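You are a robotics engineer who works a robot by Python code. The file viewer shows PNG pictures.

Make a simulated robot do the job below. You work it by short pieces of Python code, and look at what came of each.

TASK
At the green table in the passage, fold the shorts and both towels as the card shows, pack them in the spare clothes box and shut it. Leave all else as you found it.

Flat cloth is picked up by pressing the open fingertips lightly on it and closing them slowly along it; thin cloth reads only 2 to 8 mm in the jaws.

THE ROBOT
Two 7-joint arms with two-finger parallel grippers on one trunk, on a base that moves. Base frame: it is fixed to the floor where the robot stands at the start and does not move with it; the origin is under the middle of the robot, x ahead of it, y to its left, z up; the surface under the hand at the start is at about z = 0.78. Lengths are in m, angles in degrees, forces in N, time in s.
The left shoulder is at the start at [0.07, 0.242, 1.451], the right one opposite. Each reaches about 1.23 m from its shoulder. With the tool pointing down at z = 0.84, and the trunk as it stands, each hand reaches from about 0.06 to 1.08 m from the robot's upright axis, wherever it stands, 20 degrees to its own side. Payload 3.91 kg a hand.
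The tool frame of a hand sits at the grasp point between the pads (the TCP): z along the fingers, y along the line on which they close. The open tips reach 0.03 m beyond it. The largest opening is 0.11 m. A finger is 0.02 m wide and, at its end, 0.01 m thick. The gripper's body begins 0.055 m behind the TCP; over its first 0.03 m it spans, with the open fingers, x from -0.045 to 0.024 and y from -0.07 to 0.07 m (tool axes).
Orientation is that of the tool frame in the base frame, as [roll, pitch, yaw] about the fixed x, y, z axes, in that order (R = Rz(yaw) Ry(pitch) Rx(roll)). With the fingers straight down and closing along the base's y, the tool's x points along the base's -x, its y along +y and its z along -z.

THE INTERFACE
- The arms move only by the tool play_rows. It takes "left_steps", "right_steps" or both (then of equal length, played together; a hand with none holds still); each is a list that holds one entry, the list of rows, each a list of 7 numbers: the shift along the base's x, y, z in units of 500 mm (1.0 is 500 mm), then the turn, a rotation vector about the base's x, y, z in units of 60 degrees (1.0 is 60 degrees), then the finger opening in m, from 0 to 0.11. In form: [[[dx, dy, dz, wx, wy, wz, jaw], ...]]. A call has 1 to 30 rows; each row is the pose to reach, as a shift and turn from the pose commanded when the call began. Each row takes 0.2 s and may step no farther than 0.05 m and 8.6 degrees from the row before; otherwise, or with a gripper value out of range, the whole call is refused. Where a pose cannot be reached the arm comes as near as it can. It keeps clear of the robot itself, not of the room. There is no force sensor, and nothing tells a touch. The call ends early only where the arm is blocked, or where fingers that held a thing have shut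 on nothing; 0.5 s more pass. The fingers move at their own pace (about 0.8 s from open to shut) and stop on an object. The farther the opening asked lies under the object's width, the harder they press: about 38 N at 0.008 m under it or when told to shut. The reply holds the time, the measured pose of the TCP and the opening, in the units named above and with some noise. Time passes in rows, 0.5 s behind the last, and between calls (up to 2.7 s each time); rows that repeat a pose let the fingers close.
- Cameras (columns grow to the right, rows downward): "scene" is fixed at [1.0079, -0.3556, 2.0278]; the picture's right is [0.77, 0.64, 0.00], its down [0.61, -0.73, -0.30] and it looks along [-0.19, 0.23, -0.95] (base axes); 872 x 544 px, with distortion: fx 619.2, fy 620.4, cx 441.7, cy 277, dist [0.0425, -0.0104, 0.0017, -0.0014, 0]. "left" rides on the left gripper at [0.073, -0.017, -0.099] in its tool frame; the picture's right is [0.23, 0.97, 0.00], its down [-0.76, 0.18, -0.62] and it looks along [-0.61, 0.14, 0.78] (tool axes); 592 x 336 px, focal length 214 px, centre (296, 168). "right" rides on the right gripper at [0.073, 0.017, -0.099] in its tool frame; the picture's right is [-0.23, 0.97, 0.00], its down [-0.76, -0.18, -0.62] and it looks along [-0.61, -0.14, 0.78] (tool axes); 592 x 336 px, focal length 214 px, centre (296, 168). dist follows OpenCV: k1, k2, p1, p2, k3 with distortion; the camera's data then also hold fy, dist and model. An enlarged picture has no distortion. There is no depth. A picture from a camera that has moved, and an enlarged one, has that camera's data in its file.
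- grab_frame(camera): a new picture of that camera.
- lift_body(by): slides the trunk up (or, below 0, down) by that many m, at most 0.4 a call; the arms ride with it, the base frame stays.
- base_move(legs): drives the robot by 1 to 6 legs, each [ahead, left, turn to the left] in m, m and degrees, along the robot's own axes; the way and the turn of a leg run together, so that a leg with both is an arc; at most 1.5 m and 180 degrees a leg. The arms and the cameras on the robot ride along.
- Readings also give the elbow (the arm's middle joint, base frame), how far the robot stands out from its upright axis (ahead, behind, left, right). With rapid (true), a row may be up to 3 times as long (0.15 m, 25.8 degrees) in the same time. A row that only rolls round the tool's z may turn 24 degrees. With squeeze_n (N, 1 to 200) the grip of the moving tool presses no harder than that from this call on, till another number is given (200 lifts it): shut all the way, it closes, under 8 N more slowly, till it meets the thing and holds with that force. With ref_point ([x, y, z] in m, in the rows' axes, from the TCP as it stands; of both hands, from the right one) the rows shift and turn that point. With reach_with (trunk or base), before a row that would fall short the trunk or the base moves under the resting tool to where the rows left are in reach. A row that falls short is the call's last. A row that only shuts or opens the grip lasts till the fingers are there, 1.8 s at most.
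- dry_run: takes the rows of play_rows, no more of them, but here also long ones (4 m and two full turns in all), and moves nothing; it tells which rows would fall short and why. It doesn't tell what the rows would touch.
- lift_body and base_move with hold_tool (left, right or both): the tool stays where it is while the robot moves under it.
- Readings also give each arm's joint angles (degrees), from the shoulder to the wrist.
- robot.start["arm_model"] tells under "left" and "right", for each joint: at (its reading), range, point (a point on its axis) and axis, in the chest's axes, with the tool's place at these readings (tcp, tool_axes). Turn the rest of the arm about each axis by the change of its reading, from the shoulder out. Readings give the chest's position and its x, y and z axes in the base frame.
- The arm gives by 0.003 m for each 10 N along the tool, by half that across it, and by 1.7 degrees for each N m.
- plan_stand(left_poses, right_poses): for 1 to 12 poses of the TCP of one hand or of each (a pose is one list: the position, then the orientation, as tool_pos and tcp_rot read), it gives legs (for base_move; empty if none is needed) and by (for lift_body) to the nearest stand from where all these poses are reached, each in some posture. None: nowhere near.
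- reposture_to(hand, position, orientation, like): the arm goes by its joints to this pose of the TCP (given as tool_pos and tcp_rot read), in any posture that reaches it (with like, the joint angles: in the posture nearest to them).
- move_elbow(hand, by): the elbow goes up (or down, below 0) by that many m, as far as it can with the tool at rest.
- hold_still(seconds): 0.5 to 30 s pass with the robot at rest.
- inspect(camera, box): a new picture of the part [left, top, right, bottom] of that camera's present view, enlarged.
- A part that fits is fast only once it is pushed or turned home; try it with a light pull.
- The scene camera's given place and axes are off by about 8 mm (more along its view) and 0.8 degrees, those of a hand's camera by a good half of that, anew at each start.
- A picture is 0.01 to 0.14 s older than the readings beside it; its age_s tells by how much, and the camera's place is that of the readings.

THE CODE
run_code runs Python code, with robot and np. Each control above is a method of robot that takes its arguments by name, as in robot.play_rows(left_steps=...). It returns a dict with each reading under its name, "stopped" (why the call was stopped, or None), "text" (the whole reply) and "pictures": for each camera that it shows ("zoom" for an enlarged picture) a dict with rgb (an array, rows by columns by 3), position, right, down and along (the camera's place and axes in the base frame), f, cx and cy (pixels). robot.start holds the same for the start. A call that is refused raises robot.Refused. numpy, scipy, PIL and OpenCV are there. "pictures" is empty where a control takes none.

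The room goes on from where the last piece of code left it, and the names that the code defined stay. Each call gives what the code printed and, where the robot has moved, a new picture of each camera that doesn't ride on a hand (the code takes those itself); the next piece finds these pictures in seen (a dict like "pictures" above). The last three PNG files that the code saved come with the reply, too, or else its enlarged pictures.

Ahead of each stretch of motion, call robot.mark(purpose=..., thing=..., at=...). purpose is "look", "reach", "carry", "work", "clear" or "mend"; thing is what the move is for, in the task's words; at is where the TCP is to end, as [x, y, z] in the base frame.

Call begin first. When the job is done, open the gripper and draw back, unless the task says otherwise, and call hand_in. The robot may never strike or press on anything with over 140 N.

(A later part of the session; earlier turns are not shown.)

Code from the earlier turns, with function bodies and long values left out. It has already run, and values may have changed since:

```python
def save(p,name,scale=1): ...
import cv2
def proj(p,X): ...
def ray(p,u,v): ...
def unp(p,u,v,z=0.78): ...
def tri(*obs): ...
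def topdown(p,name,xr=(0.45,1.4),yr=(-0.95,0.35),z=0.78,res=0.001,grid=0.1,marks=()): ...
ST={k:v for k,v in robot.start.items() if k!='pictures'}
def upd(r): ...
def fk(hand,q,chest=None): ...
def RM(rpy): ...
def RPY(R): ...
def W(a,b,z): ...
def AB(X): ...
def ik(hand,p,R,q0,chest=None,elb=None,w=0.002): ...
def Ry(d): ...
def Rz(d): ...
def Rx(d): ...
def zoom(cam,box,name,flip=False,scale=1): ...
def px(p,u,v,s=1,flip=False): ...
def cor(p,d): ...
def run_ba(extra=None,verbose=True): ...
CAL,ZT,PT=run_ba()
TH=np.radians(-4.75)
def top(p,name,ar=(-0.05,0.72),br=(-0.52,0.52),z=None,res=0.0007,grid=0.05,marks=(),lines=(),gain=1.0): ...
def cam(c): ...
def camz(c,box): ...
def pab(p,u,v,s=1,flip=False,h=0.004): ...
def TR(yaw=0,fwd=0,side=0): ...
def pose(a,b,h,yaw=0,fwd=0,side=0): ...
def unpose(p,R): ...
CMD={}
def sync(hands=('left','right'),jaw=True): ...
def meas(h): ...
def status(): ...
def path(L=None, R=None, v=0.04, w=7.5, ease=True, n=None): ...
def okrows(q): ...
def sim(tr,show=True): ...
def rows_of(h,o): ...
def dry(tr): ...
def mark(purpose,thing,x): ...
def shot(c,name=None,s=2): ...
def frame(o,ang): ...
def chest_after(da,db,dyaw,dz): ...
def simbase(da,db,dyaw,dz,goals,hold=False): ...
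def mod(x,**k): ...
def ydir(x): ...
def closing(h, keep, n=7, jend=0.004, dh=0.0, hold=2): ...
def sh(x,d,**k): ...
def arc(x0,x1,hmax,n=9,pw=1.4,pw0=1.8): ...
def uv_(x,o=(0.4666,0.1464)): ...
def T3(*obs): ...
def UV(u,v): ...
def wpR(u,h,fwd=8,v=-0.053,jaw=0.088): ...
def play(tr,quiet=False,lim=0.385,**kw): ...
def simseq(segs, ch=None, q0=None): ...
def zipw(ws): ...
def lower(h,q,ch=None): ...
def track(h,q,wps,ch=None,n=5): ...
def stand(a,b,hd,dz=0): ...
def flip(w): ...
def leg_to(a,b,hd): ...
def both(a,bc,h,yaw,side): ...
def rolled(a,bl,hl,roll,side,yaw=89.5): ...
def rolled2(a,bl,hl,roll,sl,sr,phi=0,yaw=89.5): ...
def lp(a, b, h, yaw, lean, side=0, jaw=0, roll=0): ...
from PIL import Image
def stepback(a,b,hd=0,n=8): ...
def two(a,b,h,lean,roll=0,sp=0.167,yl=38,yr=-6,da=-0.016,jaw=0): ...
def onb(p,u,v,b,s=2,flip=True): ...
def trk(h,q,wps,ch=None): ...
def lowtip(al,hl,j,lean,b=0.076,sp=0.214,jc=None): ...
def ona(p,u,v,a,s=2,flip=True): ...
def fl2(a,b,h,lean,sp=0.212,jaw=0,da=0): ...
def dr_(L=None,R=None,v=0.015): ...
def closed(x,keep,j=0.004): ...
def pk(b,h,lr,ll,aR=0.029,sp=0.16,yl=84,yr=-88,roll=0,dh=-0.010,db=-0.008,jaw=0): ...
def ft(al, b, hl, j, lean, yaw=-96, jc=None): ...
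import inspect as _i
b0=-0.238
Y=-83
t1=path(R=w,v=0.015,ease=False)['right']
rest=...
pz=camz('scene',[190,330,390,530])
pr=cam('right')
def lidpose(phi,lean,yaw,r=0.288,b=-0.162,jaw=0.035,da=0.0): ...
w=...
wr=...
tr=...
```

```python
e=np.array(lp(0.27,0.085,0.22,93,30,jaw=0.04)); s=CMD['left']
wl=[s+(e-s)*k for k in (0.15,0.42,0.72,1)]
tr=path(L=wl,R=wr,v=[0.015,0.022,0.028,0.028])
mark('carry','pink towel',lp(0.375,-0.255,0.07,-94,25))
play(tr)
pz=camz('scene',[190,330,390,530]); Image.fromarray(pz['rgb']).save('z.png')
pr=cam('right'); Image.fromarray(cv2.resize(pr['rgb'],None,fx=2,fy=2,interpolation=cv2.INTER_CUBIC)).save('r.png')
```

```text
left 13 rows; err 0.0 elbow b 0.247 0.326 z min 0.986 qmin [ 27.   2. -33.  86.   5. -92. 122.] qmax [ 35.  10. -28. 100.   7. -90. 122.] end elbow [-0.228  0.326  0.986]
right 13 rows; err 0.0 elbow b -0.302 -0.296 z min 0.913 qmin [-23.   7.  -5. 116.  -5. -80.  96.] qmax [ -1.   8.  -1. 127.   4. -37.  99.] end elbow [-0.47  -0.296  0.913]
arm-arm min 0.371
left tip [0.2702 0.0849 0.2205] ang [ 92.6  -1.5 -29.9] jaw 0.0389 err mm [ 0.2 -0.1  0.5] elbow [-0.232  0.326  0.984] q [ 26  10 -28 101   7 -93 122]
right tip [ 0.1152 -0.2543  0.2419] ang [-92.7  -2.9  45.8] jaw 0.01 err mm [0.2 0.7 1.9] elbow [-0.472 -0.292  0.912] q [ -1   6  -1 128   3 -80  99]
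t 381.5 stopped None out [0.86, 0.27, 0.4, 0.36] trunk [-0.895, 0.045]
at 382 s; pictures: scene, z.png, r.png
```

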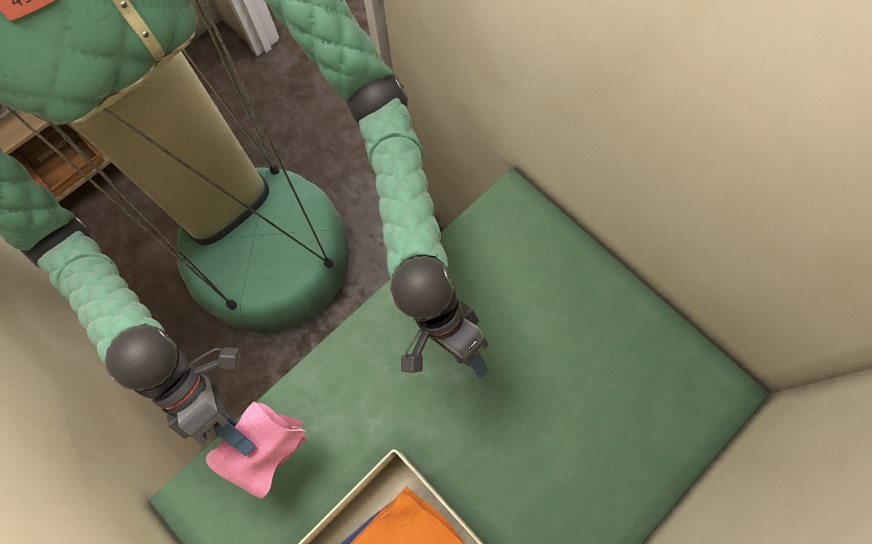

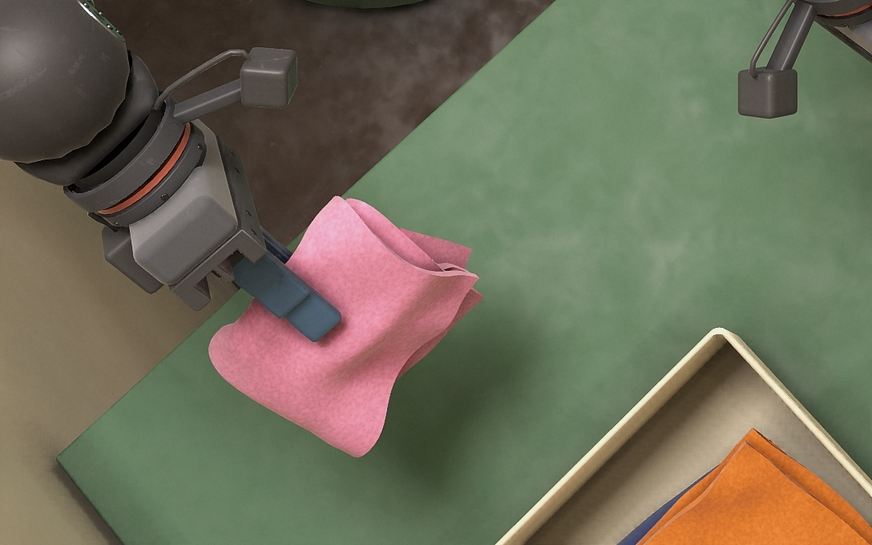

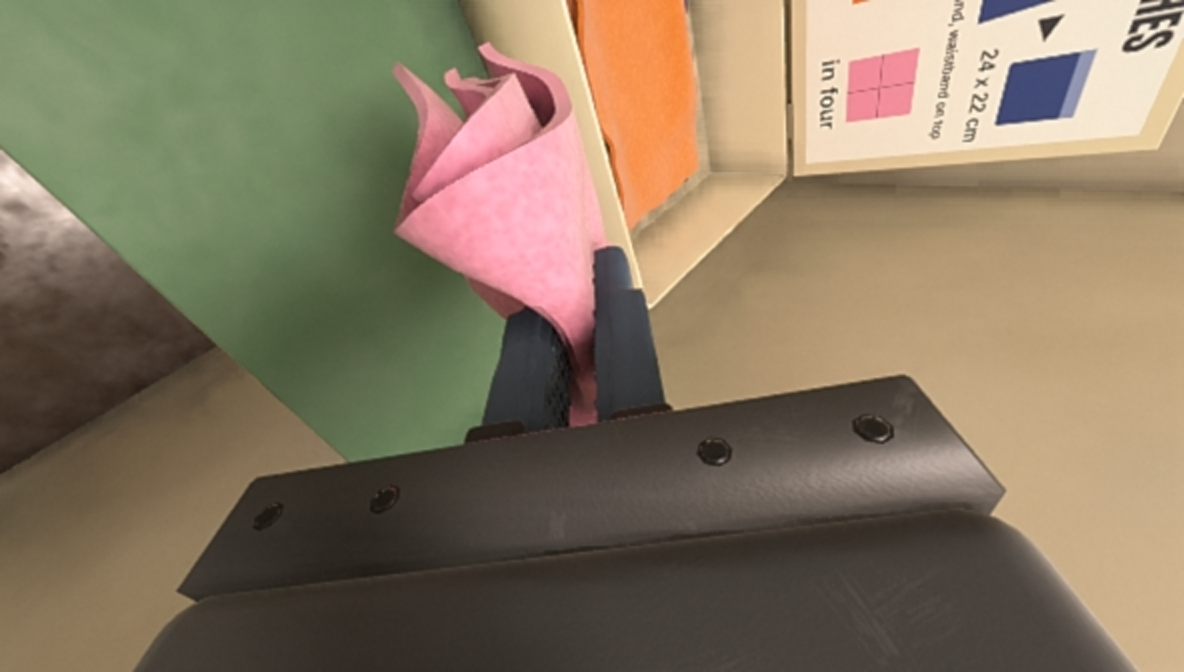

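```python
o=meas('right')[:3]
for n,a_,b_ in (('bottom',(471,249),(397,65)),('top',(478,277),(484,44)),('foldL',(335,196),(396,233))):
    x,e=T3((pz,*a_,1,False),(pr,*b_,2,False)); print(n,x,e,(x-o).round(3))
leg=leg_to(-0.455,0.006,0); print(leg)
r=upd(robot.base_move(legs=[leg])); print(r['stopped']); sync(jaw=False)
for h in ('left','right'): CMD[h][:3]=meas(h)[:3]-np.array([-0.0002,-0.0008,0.001])
status(); print(AB([*ST['robot x, y, heading'][:2],0]), ST['robot x, y, heading'][2]-np.degrees(TH))
pr=cam('right'); Image.fromarray(cv2.resize(pr['rgb'],None,fx=2,fy=2,interpolation=cv2.INTER_CUBIC)).save('r.png')
pl=cam('left'); Image.fromarray(cv2.resize(pl['rgb'],None,fx=2,fy=2,interpolation=cv2.INTER_CUBIC)).save('l.png')
```

```text
bottom [ 0.1262 -0.1787  0.1568] [1.1 1.1] [ 0.011  0.076 -0.085]
top [ 0.1479 -0.1829  0.186 ] [0.7 0.7] [ 0.033  0.071 -0.056]
foldL [ 0.0672 -0.2067  0.2459] [2.1 2.1] [-0.048  0.048  0.004]
[0.1131, 0.0008, 0.25]
None
left tip [0.3837 0.0896 0.22  ] ang [ 92.9  -1.4 -29.8] jaw 0.0389 err mm [-0.2 -0.8  1. ] elbow [-0.12   0.328  0.984] q [ 26  10 -28 101   7 -93 122]
right tip [ 0.2302 -0.2504  0.2406] ang [-92.4  -2.8  45.8] jaw 0.01 err mm [-0.2 -0.8  1. ] elbow [-0.359 -0.291  0.912] q [ -1   6  -1 128   3 -80  99]
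t 384.5 stopped None out [0.87, 0.27, 0.4, 0.36] trunk [-0.895, 0.045]
[-0.45756259  0.00593043  0.        ] -0.04999999999999982
at 385 s; pictures: scene, r.png, l.png
```

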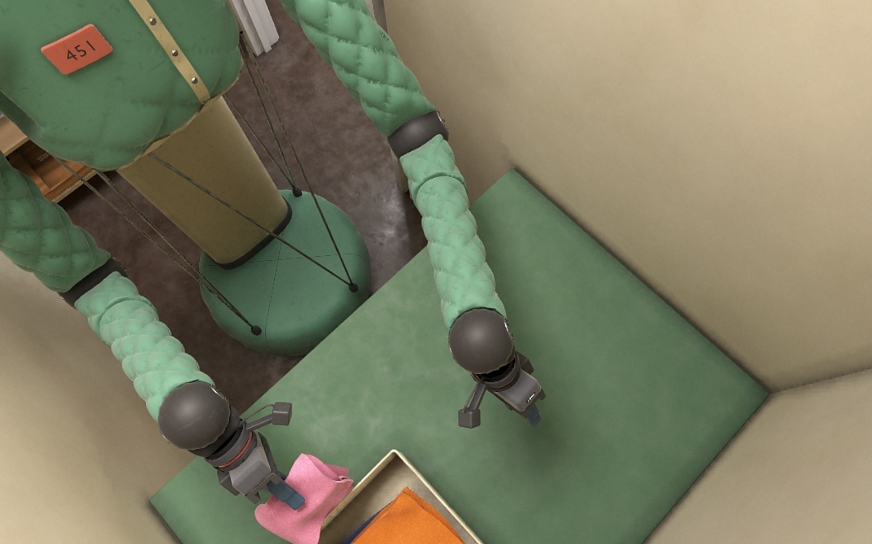

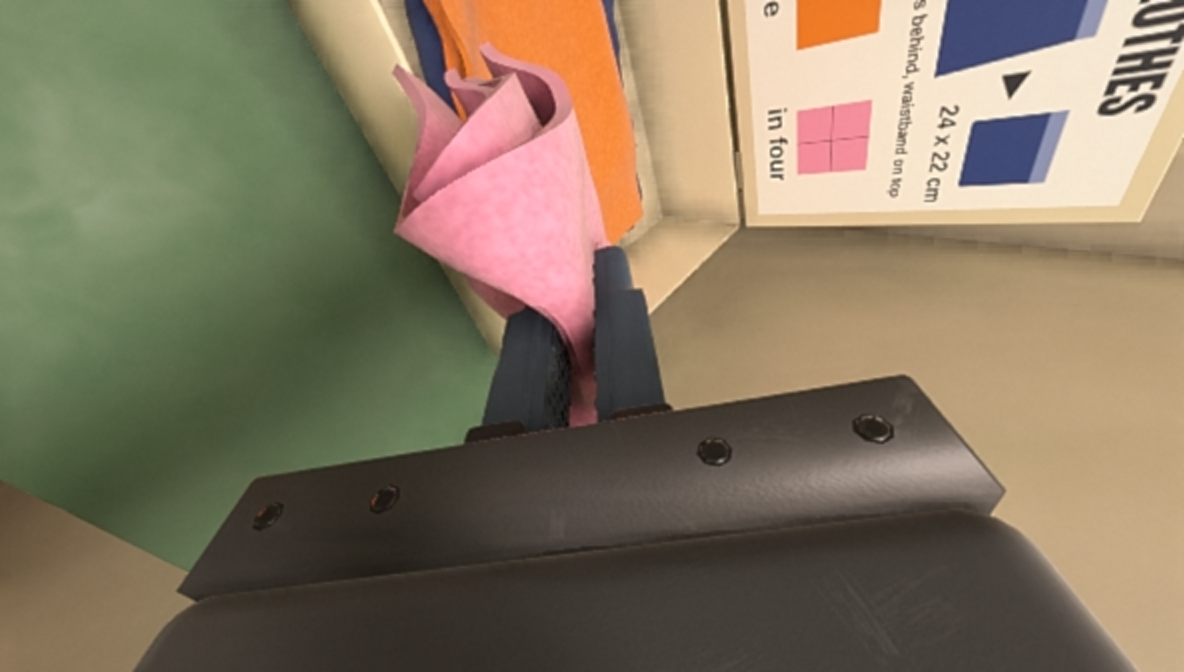

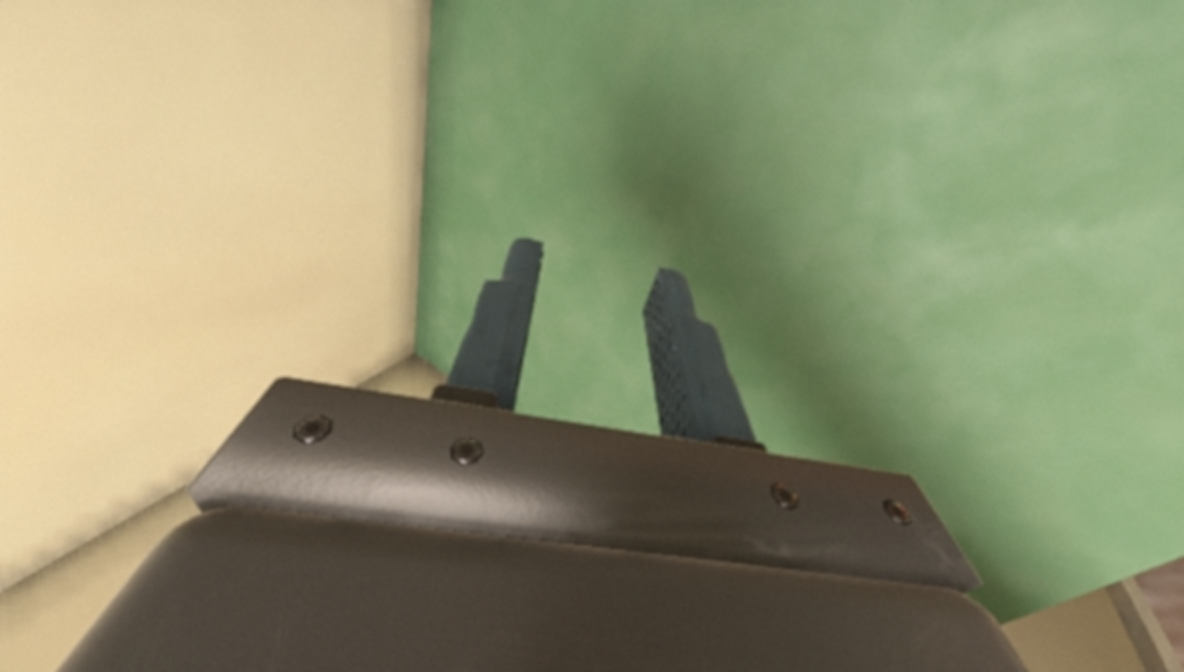

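```python
w=[lp(0.33,-0.255,0.232,-94,46),lp(0.425,-0.259,0.195,-94,46),lp(0.455,-0.26,0.148,-94,46)]
tr=path(R=w,v=[0.03,0.028,0.018])
play(tr)
pr=cam('right'); Image.fromarray(cv2.resize(pr['rgb'],None,fx=2,fy=2,interpolation=cv2.INTER_CUBIC)).save('r.png')
pz=camz('scene',[300,420,500,544]); Image.fromarray(pz['rgb']).save('z.png')
top(pr,'t.png',(0.24,0.58),(-0.44,-0.08),z=ZT+0.045,res=0.0005,grid=0.02)
```

```text
right 12 rows; err 0.0 elbow b -0.29 -0.28 z min 0.913 qmin [  1.   5.  -2.  92.   4. -80.  97.] qmax [ 18.   6.  -1. 125.   4. -64.  99.] end elbow [-0.185 -0.28   0.948]
left tip [0.3825 0.0898 0.2207] ang [ 92.9  -1.4 -29.9] jaw 0.0389 err mm [-1.4 -0.7  1.7] elbow [-0.122  0.329  0.984] q [ 26  10 -28 102   7 -93 122]
right tip [ 0.4538 -0.2603  0.1497] ang [-92.8  -2.8  45.8] jaw 0.01 err mm [-1.2 -0.3  1.7] elbow [-0.192 -0.279  0.946] q [ 17   5  -2  94   3 -65  97]
t 387.8 stopped None out [0.92, 0.27, 0.4, 0.35] trunk [-0.895, 0.045]
at 388 s; pictures: scene, r.png, z.png, t.png
```

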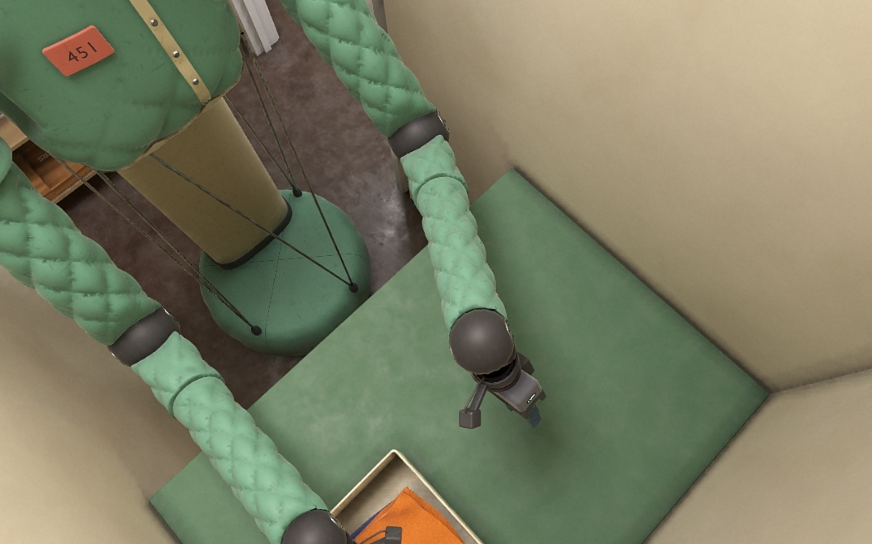

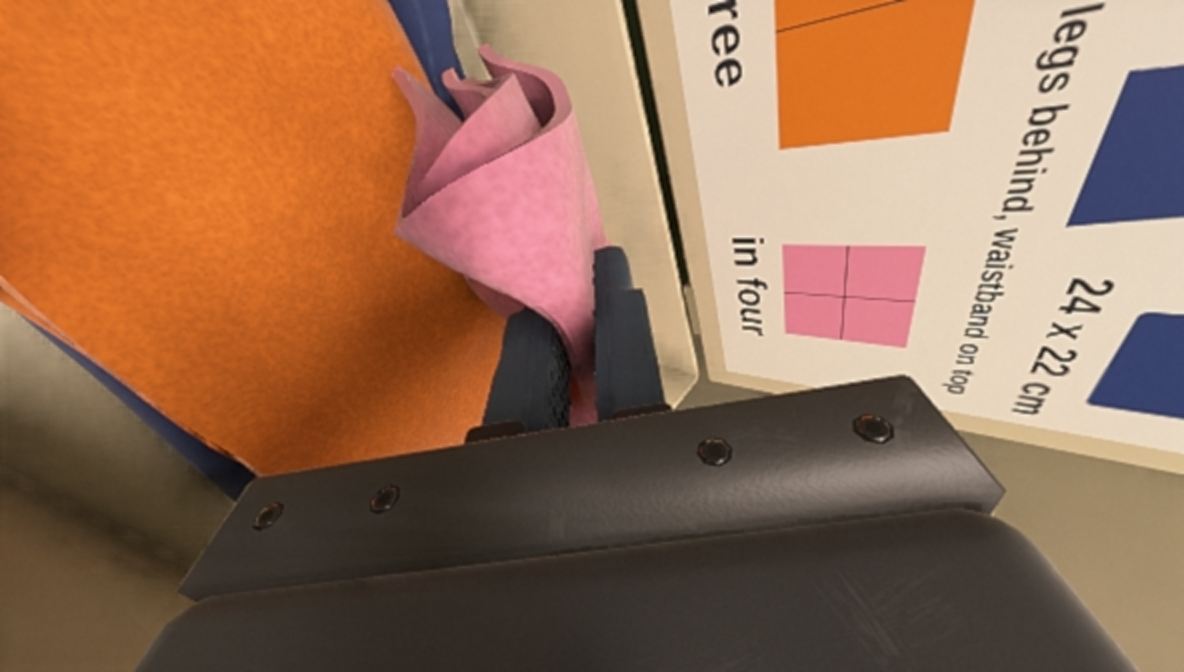

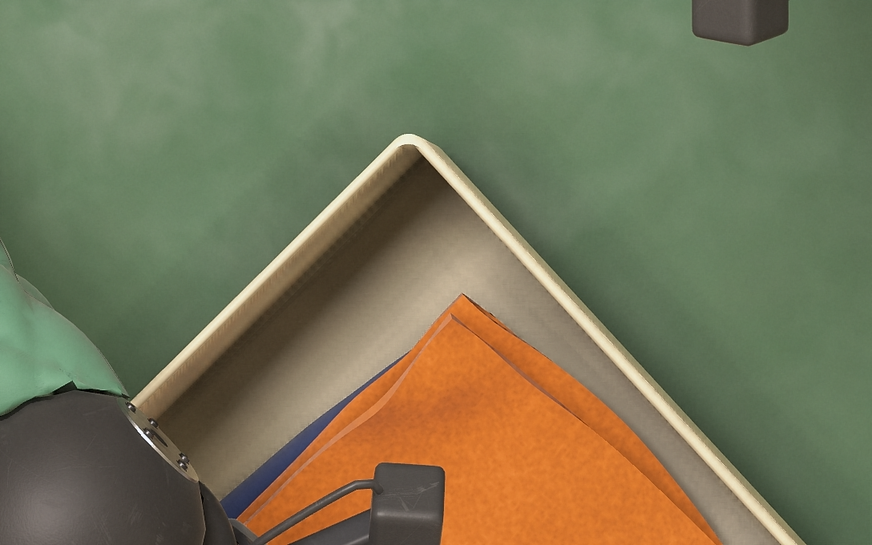

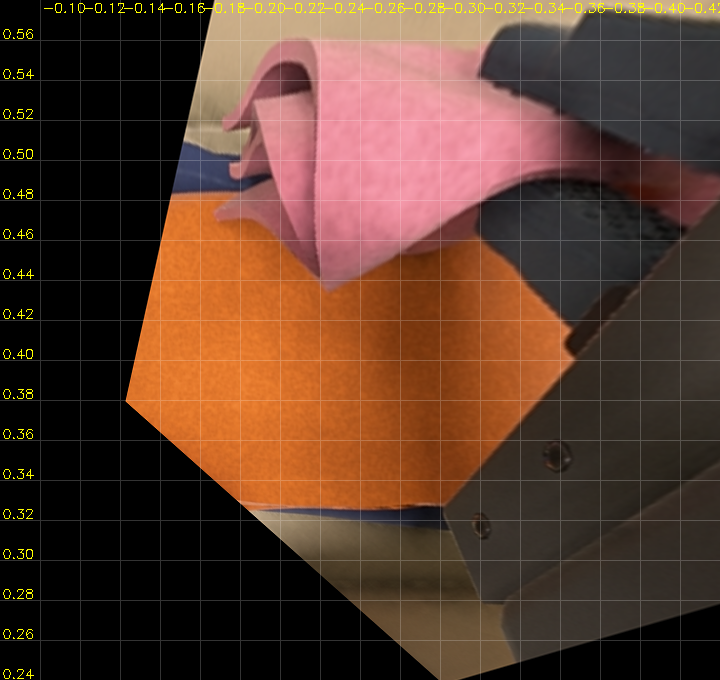

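```python
w=[lp(0.450,-0.26,0.126,-94,46),lp(0.425,-0.26,0.106,-94,42),lp(0.398,-0.26,0.084,-94,34),lp(0.381,-0.26,0.064,-94,27)]
tr=path(R=w,v=0.013)
play(tr)
pr=cam('right'); Image.fromarray(cv2.resize(pr['rgb'],None,fx=2,fy=2,interpolation=cv2.INTER_CUBIC)).save('r.png')
pz=camz('scene',[300,420,500,544]); Image.fromarray(pz['rgb']).save('z.png')
top(pr,'t.png',(0.24,0.58),(-0.44,-0.08),z=ZT+0.055,res=0.0005,grid=0.02)
```

```text
right 10 rows; err 0.0 elbow b -0.28 -0.277 z min 0.937 qmin [ 14.   5.  -2.  91.   4. -79.  97.] qmax [ 17.   5.  -2.  93.   5. -62.  97.] end elbow [-0.209 -0.28   0.939]
left tip [0.3826 0.0897 0.2205] ang [ 92.9  -1.4 -29.9] jaw 0.0389 err mm [-1.3 -0.8  1.5] elbow [-0.122  0.329  0.984] q [ 26  10 -28 102   7 -93 122]
right tip [ 0.3794 -0.2608  0.0656] ang [-93.5  -1.8  27.1] jaw 0.0099 err mm [-1.6 -0.8  1.6] elbow [-0.217 -0.284  0.938] q [ 14   6  -3  93   5 -79  97]
t 390.5 stopped None out [0.86, 0.27, 0.4, 0.36] trunk [-0.895, 0.045]
at 391 s; pictures: scene, r.png, z.png, t.png
```

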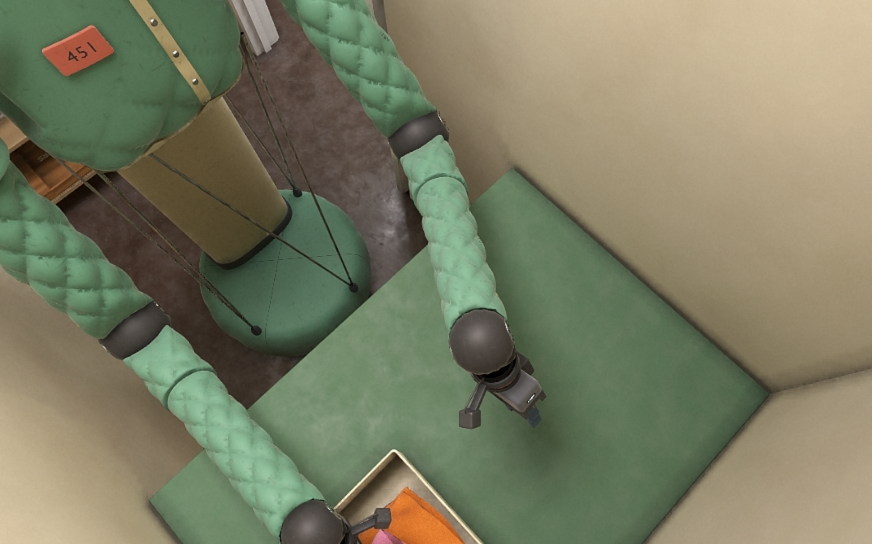

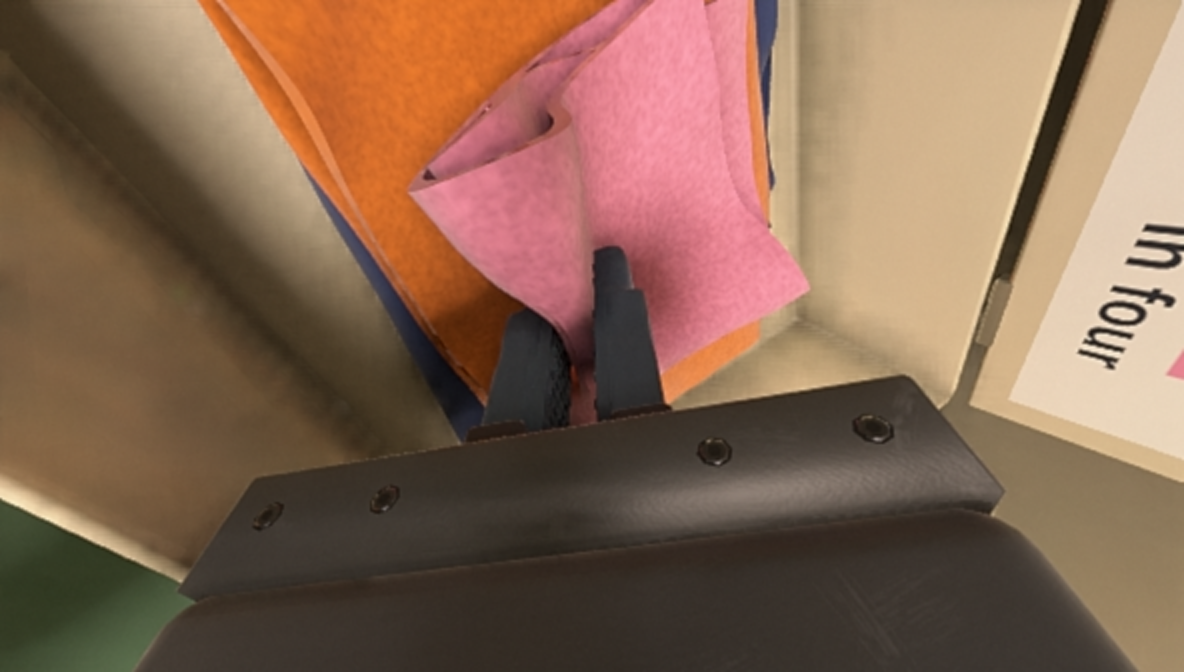

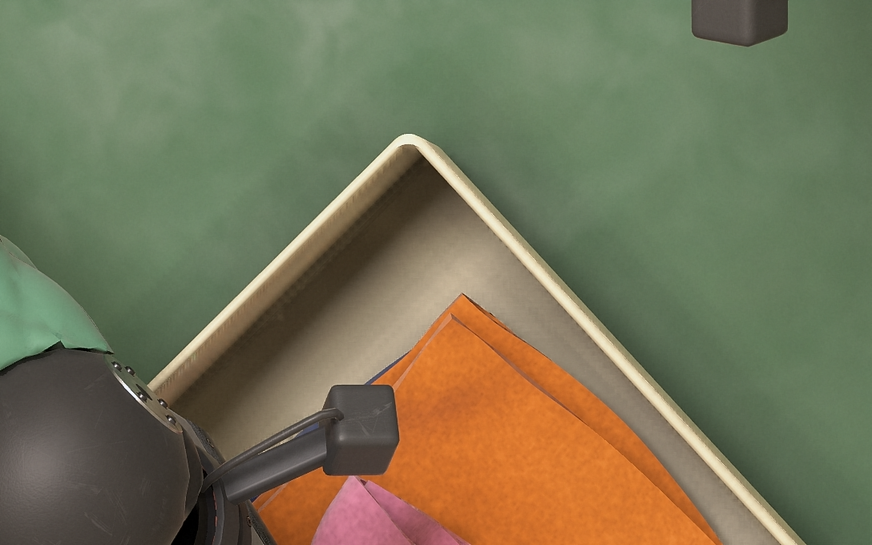

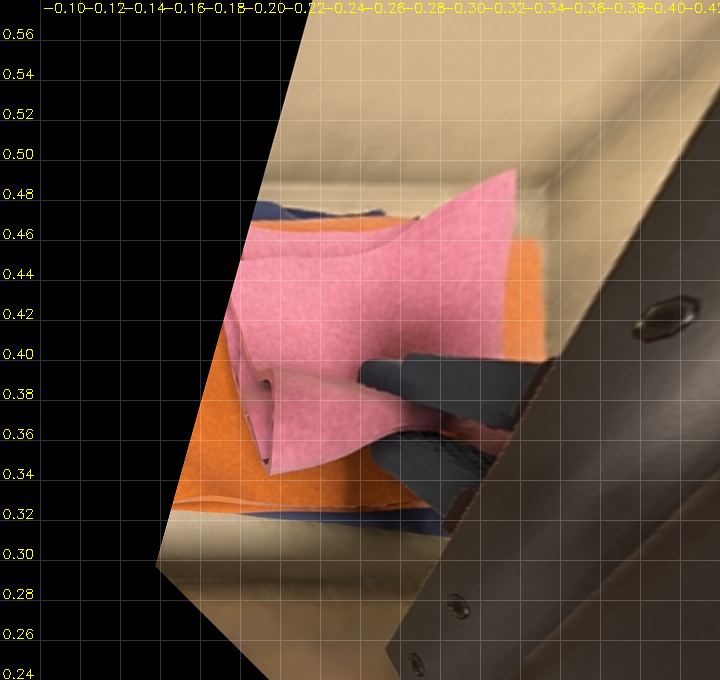

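```python
op=[lp(0.376,-0.26,0.064,-94,26),lp(0.374,-0.26,0.064,-94,25,jaw=0.02),lp(0.372,-0.26,0.066,-94,24,jaw=0.04),lp(0.370,-0.26,0.069,-94,23,jaw=0.06),lp(0.367,-0.26,0.074,-94,22,jaw=0.075),lp(0.362,-0.26,0.084,-94,21,jaw=0.075)]
sv=CMD['right'].copy(); CMD['right']=np.array(op[-1]); t2=path(R=[lp(0.362,-0.258,0.12,-93,20,jaw=0.07),lp(0.395,-0.245,0.19,-91,20,jaw=0.06)],v=0.025,ease=False)['right']; CMD['right']=sv
mark('clear','pink towel',t2[-1])
play({'right':np.vstack([op,t2])})
pr=cam('right'); Image.fromarray(cv2.resize(pr['rgb'],None,fx=2,fy=2,interpolation=cv2.INTER_CUBIC)).save('r.png')
pz=camz('scene',[300,420,500,544]); Image.fromarray(pz['rgb']).save('z.png')
top(pr,'t.png',(0.24,0.58),(-0.44,-0.08),z=ZT+0.06,res=0.0005,grid=0.02)
```

```text
right 11 rows; err 0.0 elbow b -0.287 -0.283 z min 0.939 qmin [ 15.   6.  -4.  92.   5. -99.  96.] qmax [ 23.   6.  -3.  97.   6. -80.  97.] end elbow [-0.135 -0.284  0.971]
left tip [0.3828 0.0897 0.2205] ang [ 92.9  -1.5 -29.9] jaw 0.0389 err mm [-1.1 -0.7  1.5] elbow [-0.122  0.329  0.984] q [ 26  10 -28 102   7 -93 122]
right tip [ 0.3938 -0.2455  0.1912] ang [-91.   -0.5  19.8] jaw 0.0598 err mm [-1.2 -0.5  1.2] elbow [-0.141 -0.282  0.968] q [  23    5   -4   98    6 -100   96]
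t 393.3 stopped None out [0.89, 0.27, 0.4, 0.36] trunk [-0.895, 0.045]
at 393 s; pictures: scene, r.png, z.png, t.png
```

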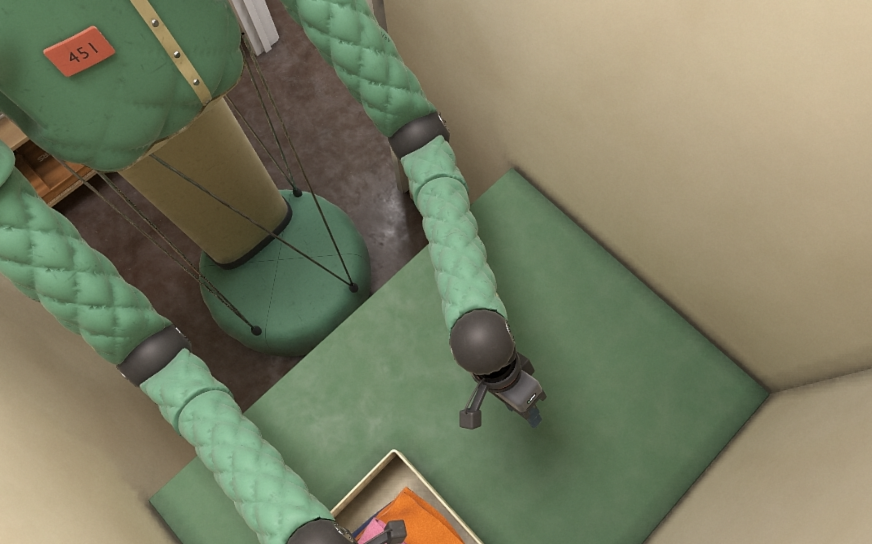

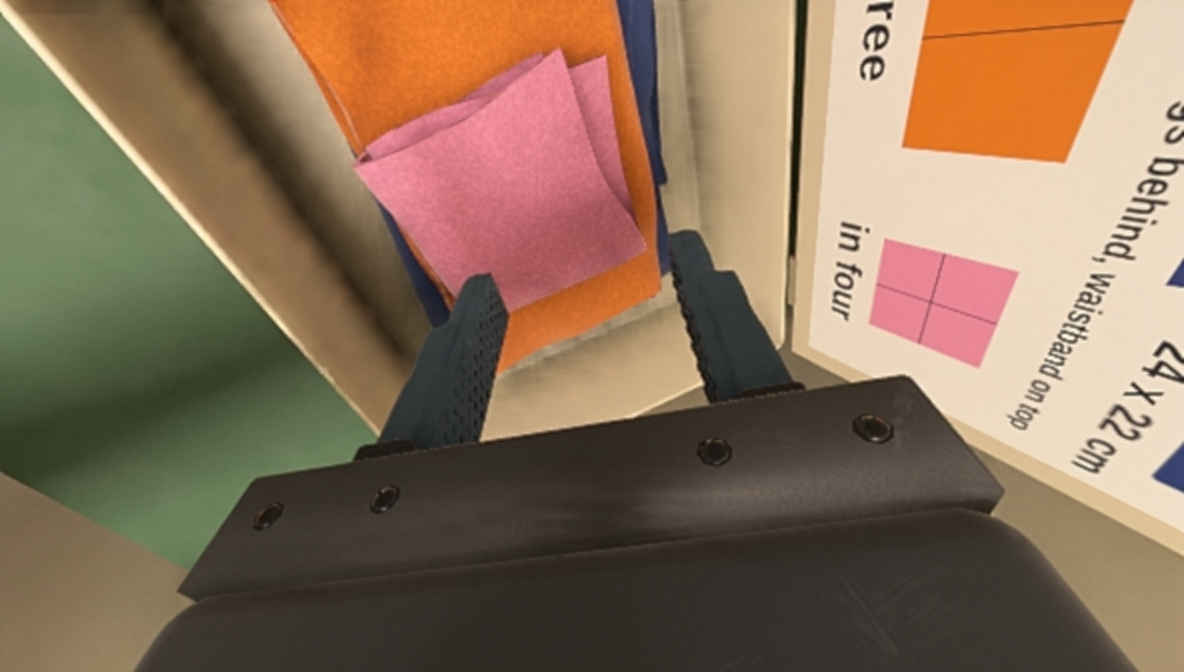

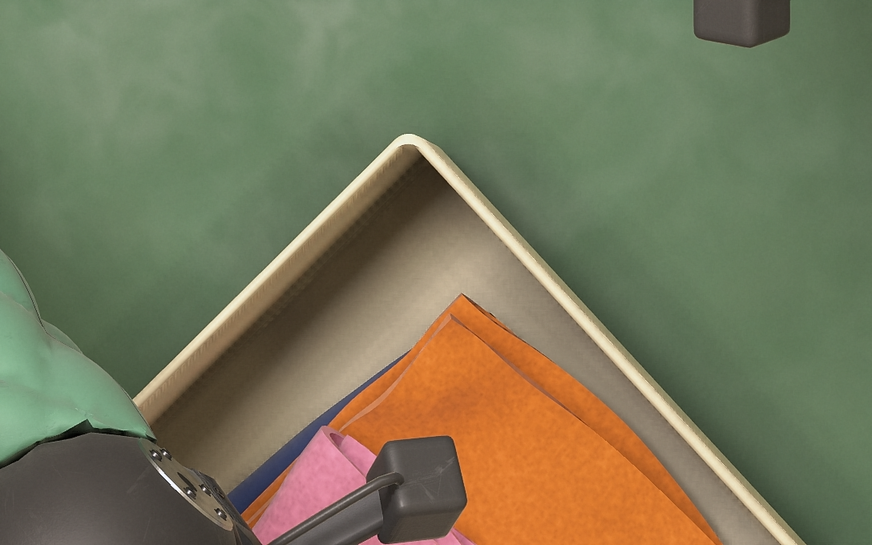

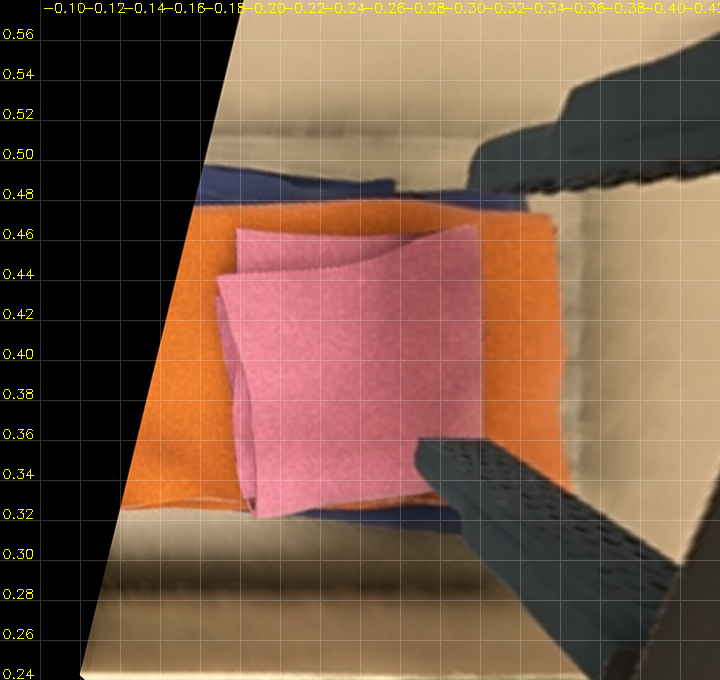

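```python
pbox=pr
w=[lp(0.455,-0.215,0.29,-90,26,jaw=0.055),lp(0.525,-0.185,0.405,-90,28,jaw=0.05)]
tr=path(R=w,v=0.035)
mark('reach','lid of the spare clothes box',lp(0.61,-0.165,0.39,-90,22))
play(tr)
p1=cam('right'); Image.fromarray(cv2.resize(p1['rgb'],None,fx=2,fy=2,interpolation=cv2.INTER_CUBIC)).save('r.png')
pz=camz('scene',[300,420,500,544]); Image.fromarray(pz['rgb']).save('z.png')
```

```text
right 9 rows; err 0.0 elbow b -0.278 -0.242 z min 0.974 qmin [  24.    2.   -7.   87.    4. -102.   96.] qmax [ 44.   5.  -4.  96.   6. -99.  97.] end elbow [ 0.02  -0.242  1.085]
left tip [0.3826 0.0902 0.2206] ang [ 92.9  -1.5 -29.9] jaw 0.0389 err mm [-1.3 -0.2  1.6] elbow [-0.122  0.329  0.984] q [ 26  10 -28 102   7 -93 122]
right tip [ 0.5243 -0.1853  0.407 ] ang [-90.   -0.   27.8] jaw 0.0498 err mm [-0.7 -0.3  2. ] elbow [ 0.016 -0.244  1.085] q [  44    2   -7   89    3 -104   97]
t 395.5 stopped None out [1.01, 0.27, 0.4, 0.32] trunk [-0.895, 0.045]
at 395 s; pictures: scene, r.png, z.png
```

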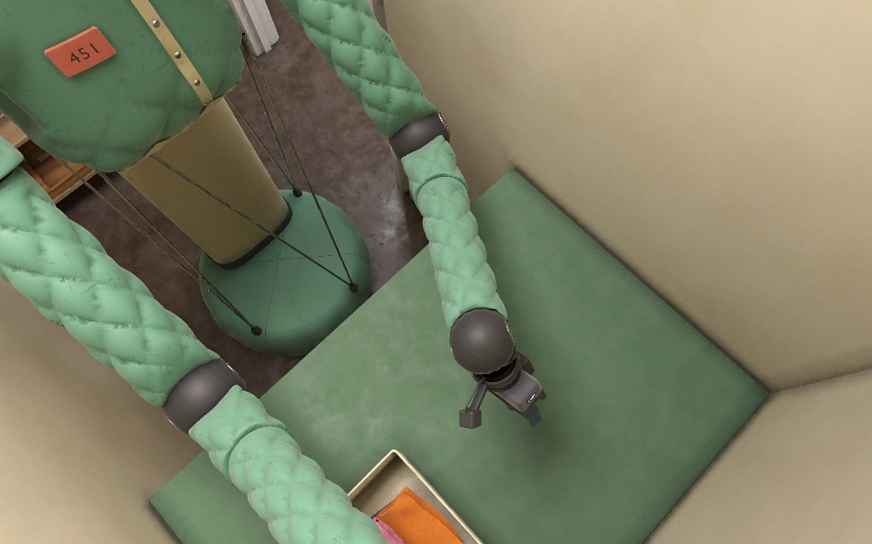

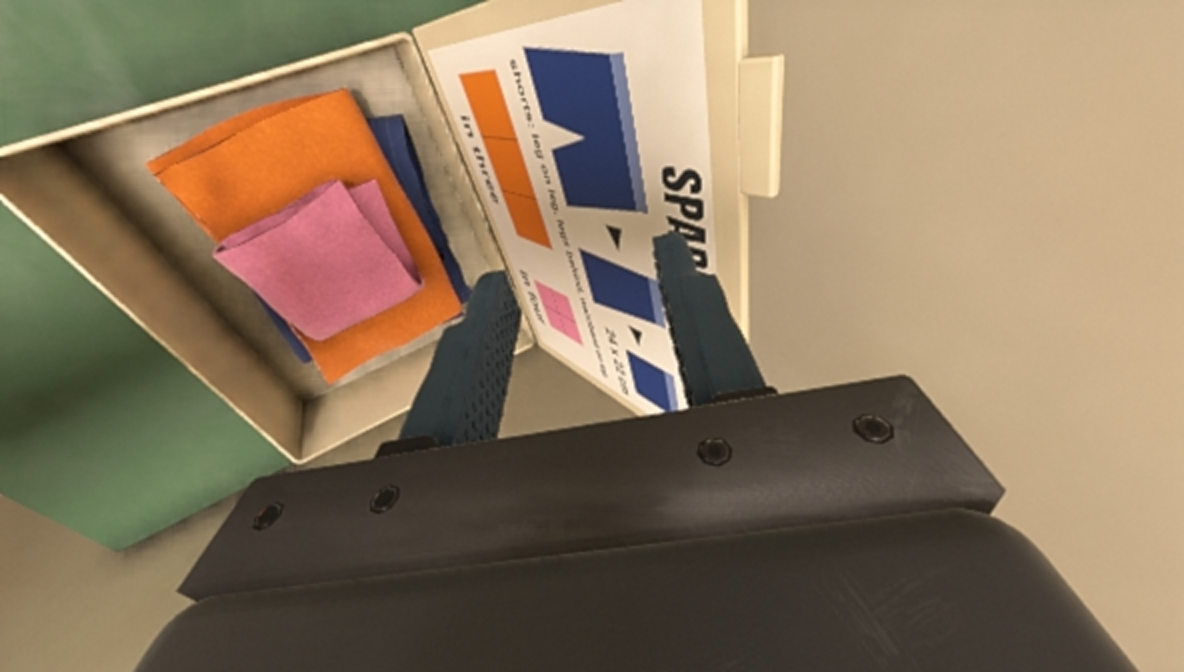

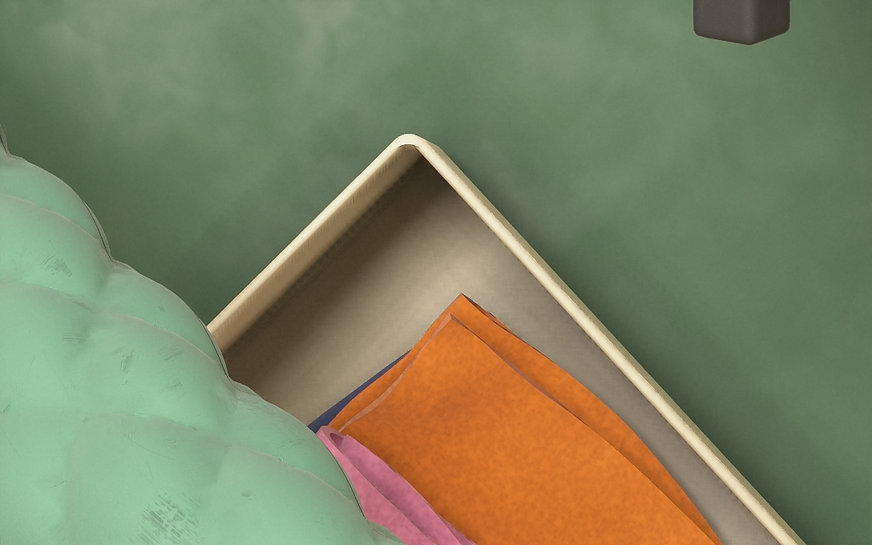

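```python
for n,a_,b_ in (('pink top corner',(557,49),(338,181)),('third',(606,56),(376,180)),('right far',(646,249),(421,286)),('foldL',(355,166),(215,254))):
    print(n,T3((pbox,*a_,2,False),(p1,*b_,2,False)))
z1=camz('right',[330,0,450,120]); Image.fromarray(z1['rgb']).save('z.png')
z2=camz('right',[50,20,260,210]); Image.fromarray(z2['rgb']).save('z2.png')
print(z1['rgb'].shape)
for u,v in ((741,58),(783,55),(779,195),(741,193)):
    print([pab(p1,u,v,2,False,h).round(3) for h in (0.39,0.40,0.41)])
```

```text
pink top corner (array([ 0.4421, -0.1886,  0.0547]), array([0.2, 0.2]))
third (array([ 0.472 , -0.2004,  0.0448]), array([0.2, 0.2]))
right far (array([ 0.4607, -0.3057,  0.0779]), array([1.5, 1.5]))
foldL (array([ 0.3212, -0.2089,  0.0546]), array([0.4, 0.4]))
(336, 592, 3)
[array([ 0.61 , -0.141,  1.169]), array([ 0.601, -0.139,  1.179]), array([ 0.592, -0.137,  1.189])]
[array([ 0.631, -0.145,  1.169]), array([ 0.62 , -0.143,  1.179]), array([ 0.609, -0.14 ,  1.189])]
[array([ 0.631, -0.2  ,  1.169]), array([ 0.621, -0.194,  1.179]), array([ 0.61 , -0.188,  1.189])]
[array([ 0.609, -0.191,  1.169]), array([ 0.6  , -0.185,  1.179]), array([ 0.591, -0.179,  1.189])]
at 395 s; pictures: z.png, z2.png
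```

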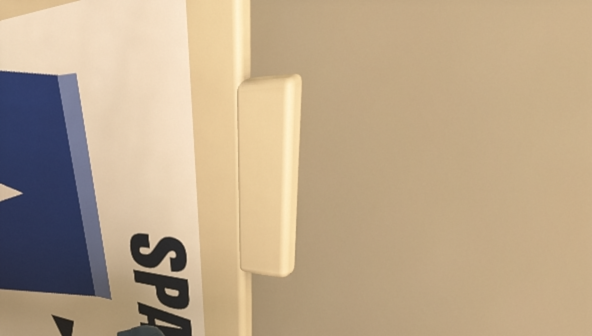

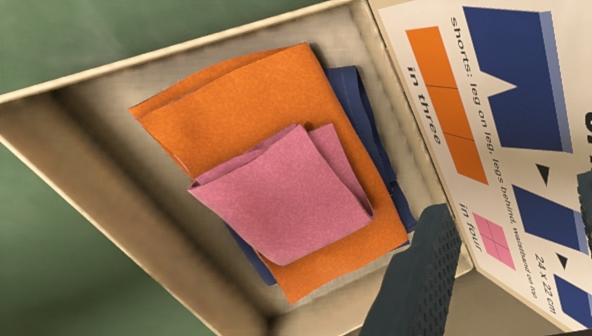

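```python
w=[lp(0.565,-0.172,0.438,-90,28,jaw=0.046),lp(0.605,-0.165,0.443,-90,25,jaw=0.044)]
tr=path(R=w,v=0.022)
play(tr)
p2=cam('right'); Image.fromarray(cv2.resize(p2['rgb'],None,fx=2,fy=2,interpolation=cv2.INTER_CUBIC)).save('r.png')
Image.fromarray(cv2.resize(p1['rgb'][0:120,330:450],None,fx=5,fy=5,interpolation=cv2.INTER_CUBIC)).save('r1.png')
z3=camz('right',[200,10,400,150]); Image.fromarray(z3['rgb']).save('z.png')
```

```text
right 6 rows; err 0.0 elbow b -0.24 -0.223 z min 1.092 qmin [  45.   -0.   -7.   70.    3. -103.   97.] qmax [  55.    2.   -7.   86.    3. -100.   97.] end elbow [ 0.084 -0.223  1.168]
left tip [0.3823 0.0904 0.2207] ang [ 92.9  -1.5 -29.9] jaw 0.0389 err mm [-1.6 -0.1  1.7] elbow [-0.123  0.329  0.984] q [ 26  10 -28 102   7 -93 122]
right tip [ 0.6033 -0.1656  0.4445] ang [-90.2  -0.1  25. ] jaw 0.0439 err mm [-1.7 -0.6  1.5] elbow [ 0.076 -0.227  1.167] q [  54    0   -7   72    3 -101   97]
t 397.3 stopped None out [1.09, 0.27, 0.4, 0.31] trunk [-0.895, 0.045]
at 397 s; pictures: scene, r.png, r1.png, z.png
```

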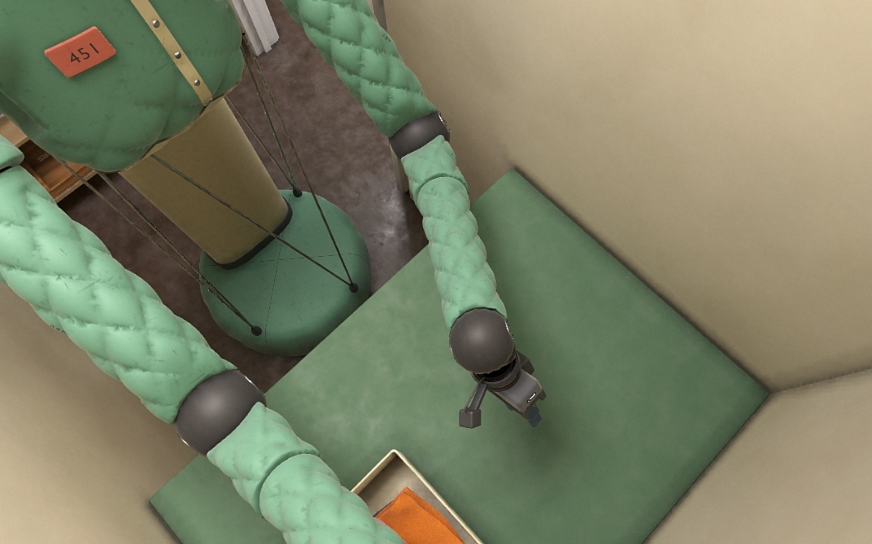

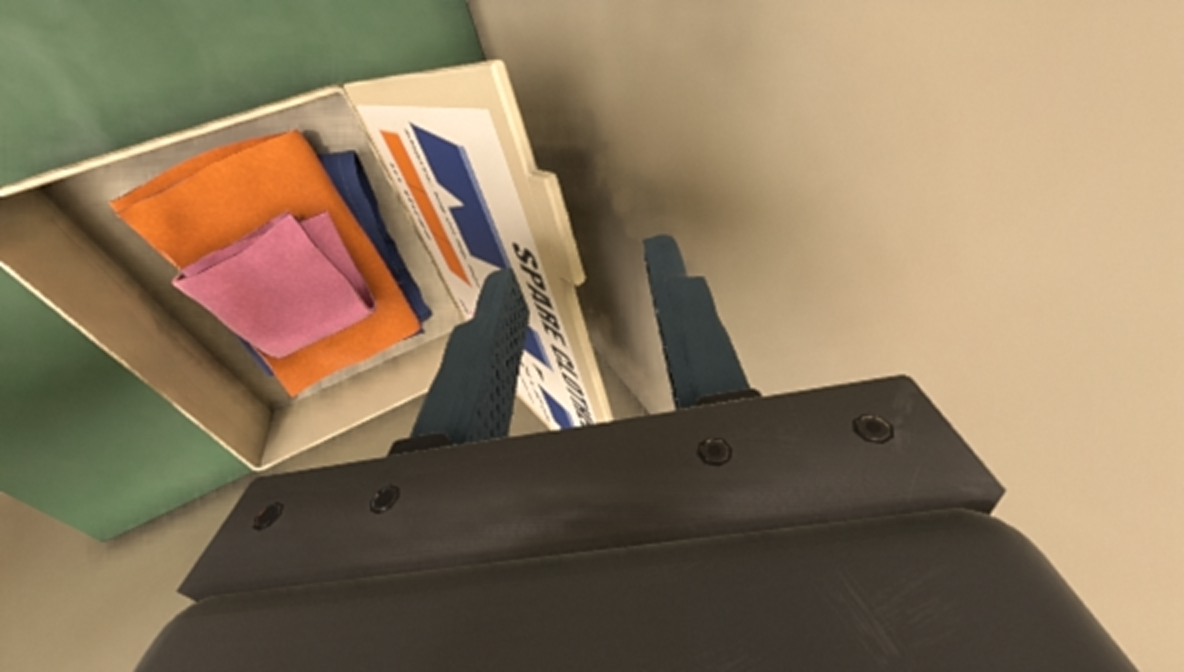

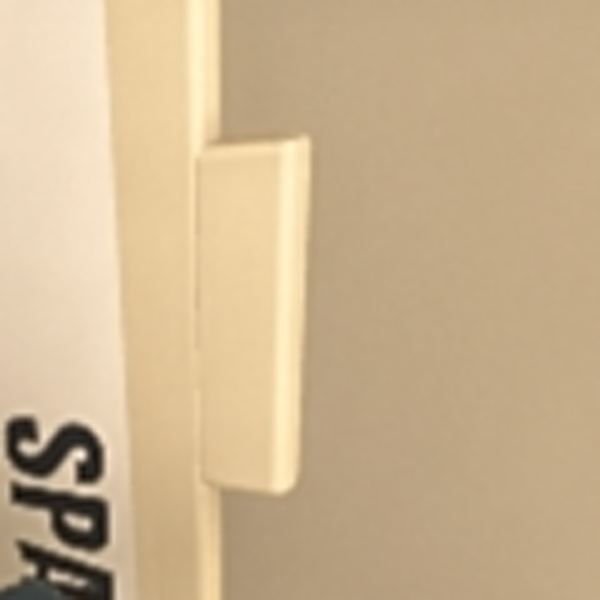

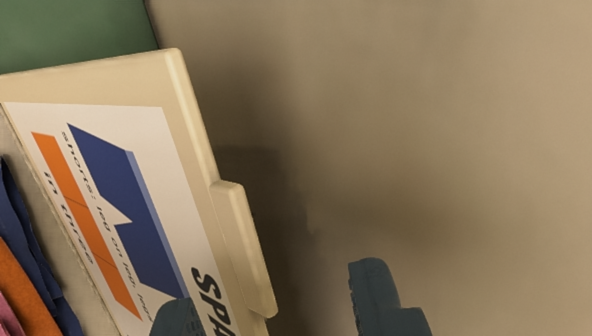

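```python
for n,a_,b_ in (('tab top back L',(301,75),(243,183)),('tab top front L',(284,77),(229,184)),('tab top back R',(293,274),(277,313)),('tab base L',(238,86),(211,184)),('tab base R',(241,269),(249,309))):
    x,e=T3((z1,*a_,1,False),(z3,*b_,1,False)); print(n,x,e,'r',np.hypot(x[0]-0.552,x[2]-0.113).round(3),'phi',np.degrees(np.arctan2(0.552-x[0],x[2]-0.113)).round(1))
print('lid bottom-left',T3((p1,413,30,2,False),(p2,344,85,2,False)))
print('rim back-left',T3((p1,408,36,2,False),(p2,340,89,2,False)), pab(p1,408,36,2,False,0.108), pab(p2,340,89,2,False,0.108))
print('rim front-right',T3((p1,297,461,2,False),(p2,256,468,2,False)), pab(p1,297,461,2,False,0.108))
print('rim front',pab(p1,2,197,2,False,0.108),pab(p1,150,335,2,False,0.108))
print('hinge right',T3((pbox,792,280,2,False),(p1,523,318,2,False)))
```

```text
tab top back L [ 0.616  -0.1413  0.404 ] [0.3 0.3] r 0.298 phi -12.4
tab top front L [ 0.6118 -0.1405  0.4028] [0.4 0.4] r 0.296 phi -11.7
tab top back R [ 0.6146 -0.1906  0.4049] [0.5 0.5] r 0.299 phi -12.1
tab base L [ 0.6091 -0.1417  0.3903] [0.2 0.2] r 0.283 phi -11.6
tab base R [ 0.6077 -0.1902  0.3919] [0.5 0.5] r 0.284 phi -11.3
lid bottom-left (array([ 0.5497, -0.1006,  0.1122]), array([0., 0.]))
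rim back-left (array([ 0.5452, -0.1028,  0.1068]), array([0.3, 0.3])) [ 0.54504129 -0.10312878  0.8874794 ] [ 0.5451525  -0.10248592  0.8874794 ]
rim front-right (array([ 0.2641, -0.4158,  0.101 ]), array([0.3, 0.3])) [ 0.26751179 -0.41124117  0.8874794 ]
rim front [ 0.26656539 -0.12320227  0.8874794 ] [ 0.26387953 -0.23661119  0.8874794 ]
hinge right (array([ 0.5439, -0.3612,  0.1172]), array([8.8, 8.8]))
at 397 s; pictures: none, as the robot has not moved
```

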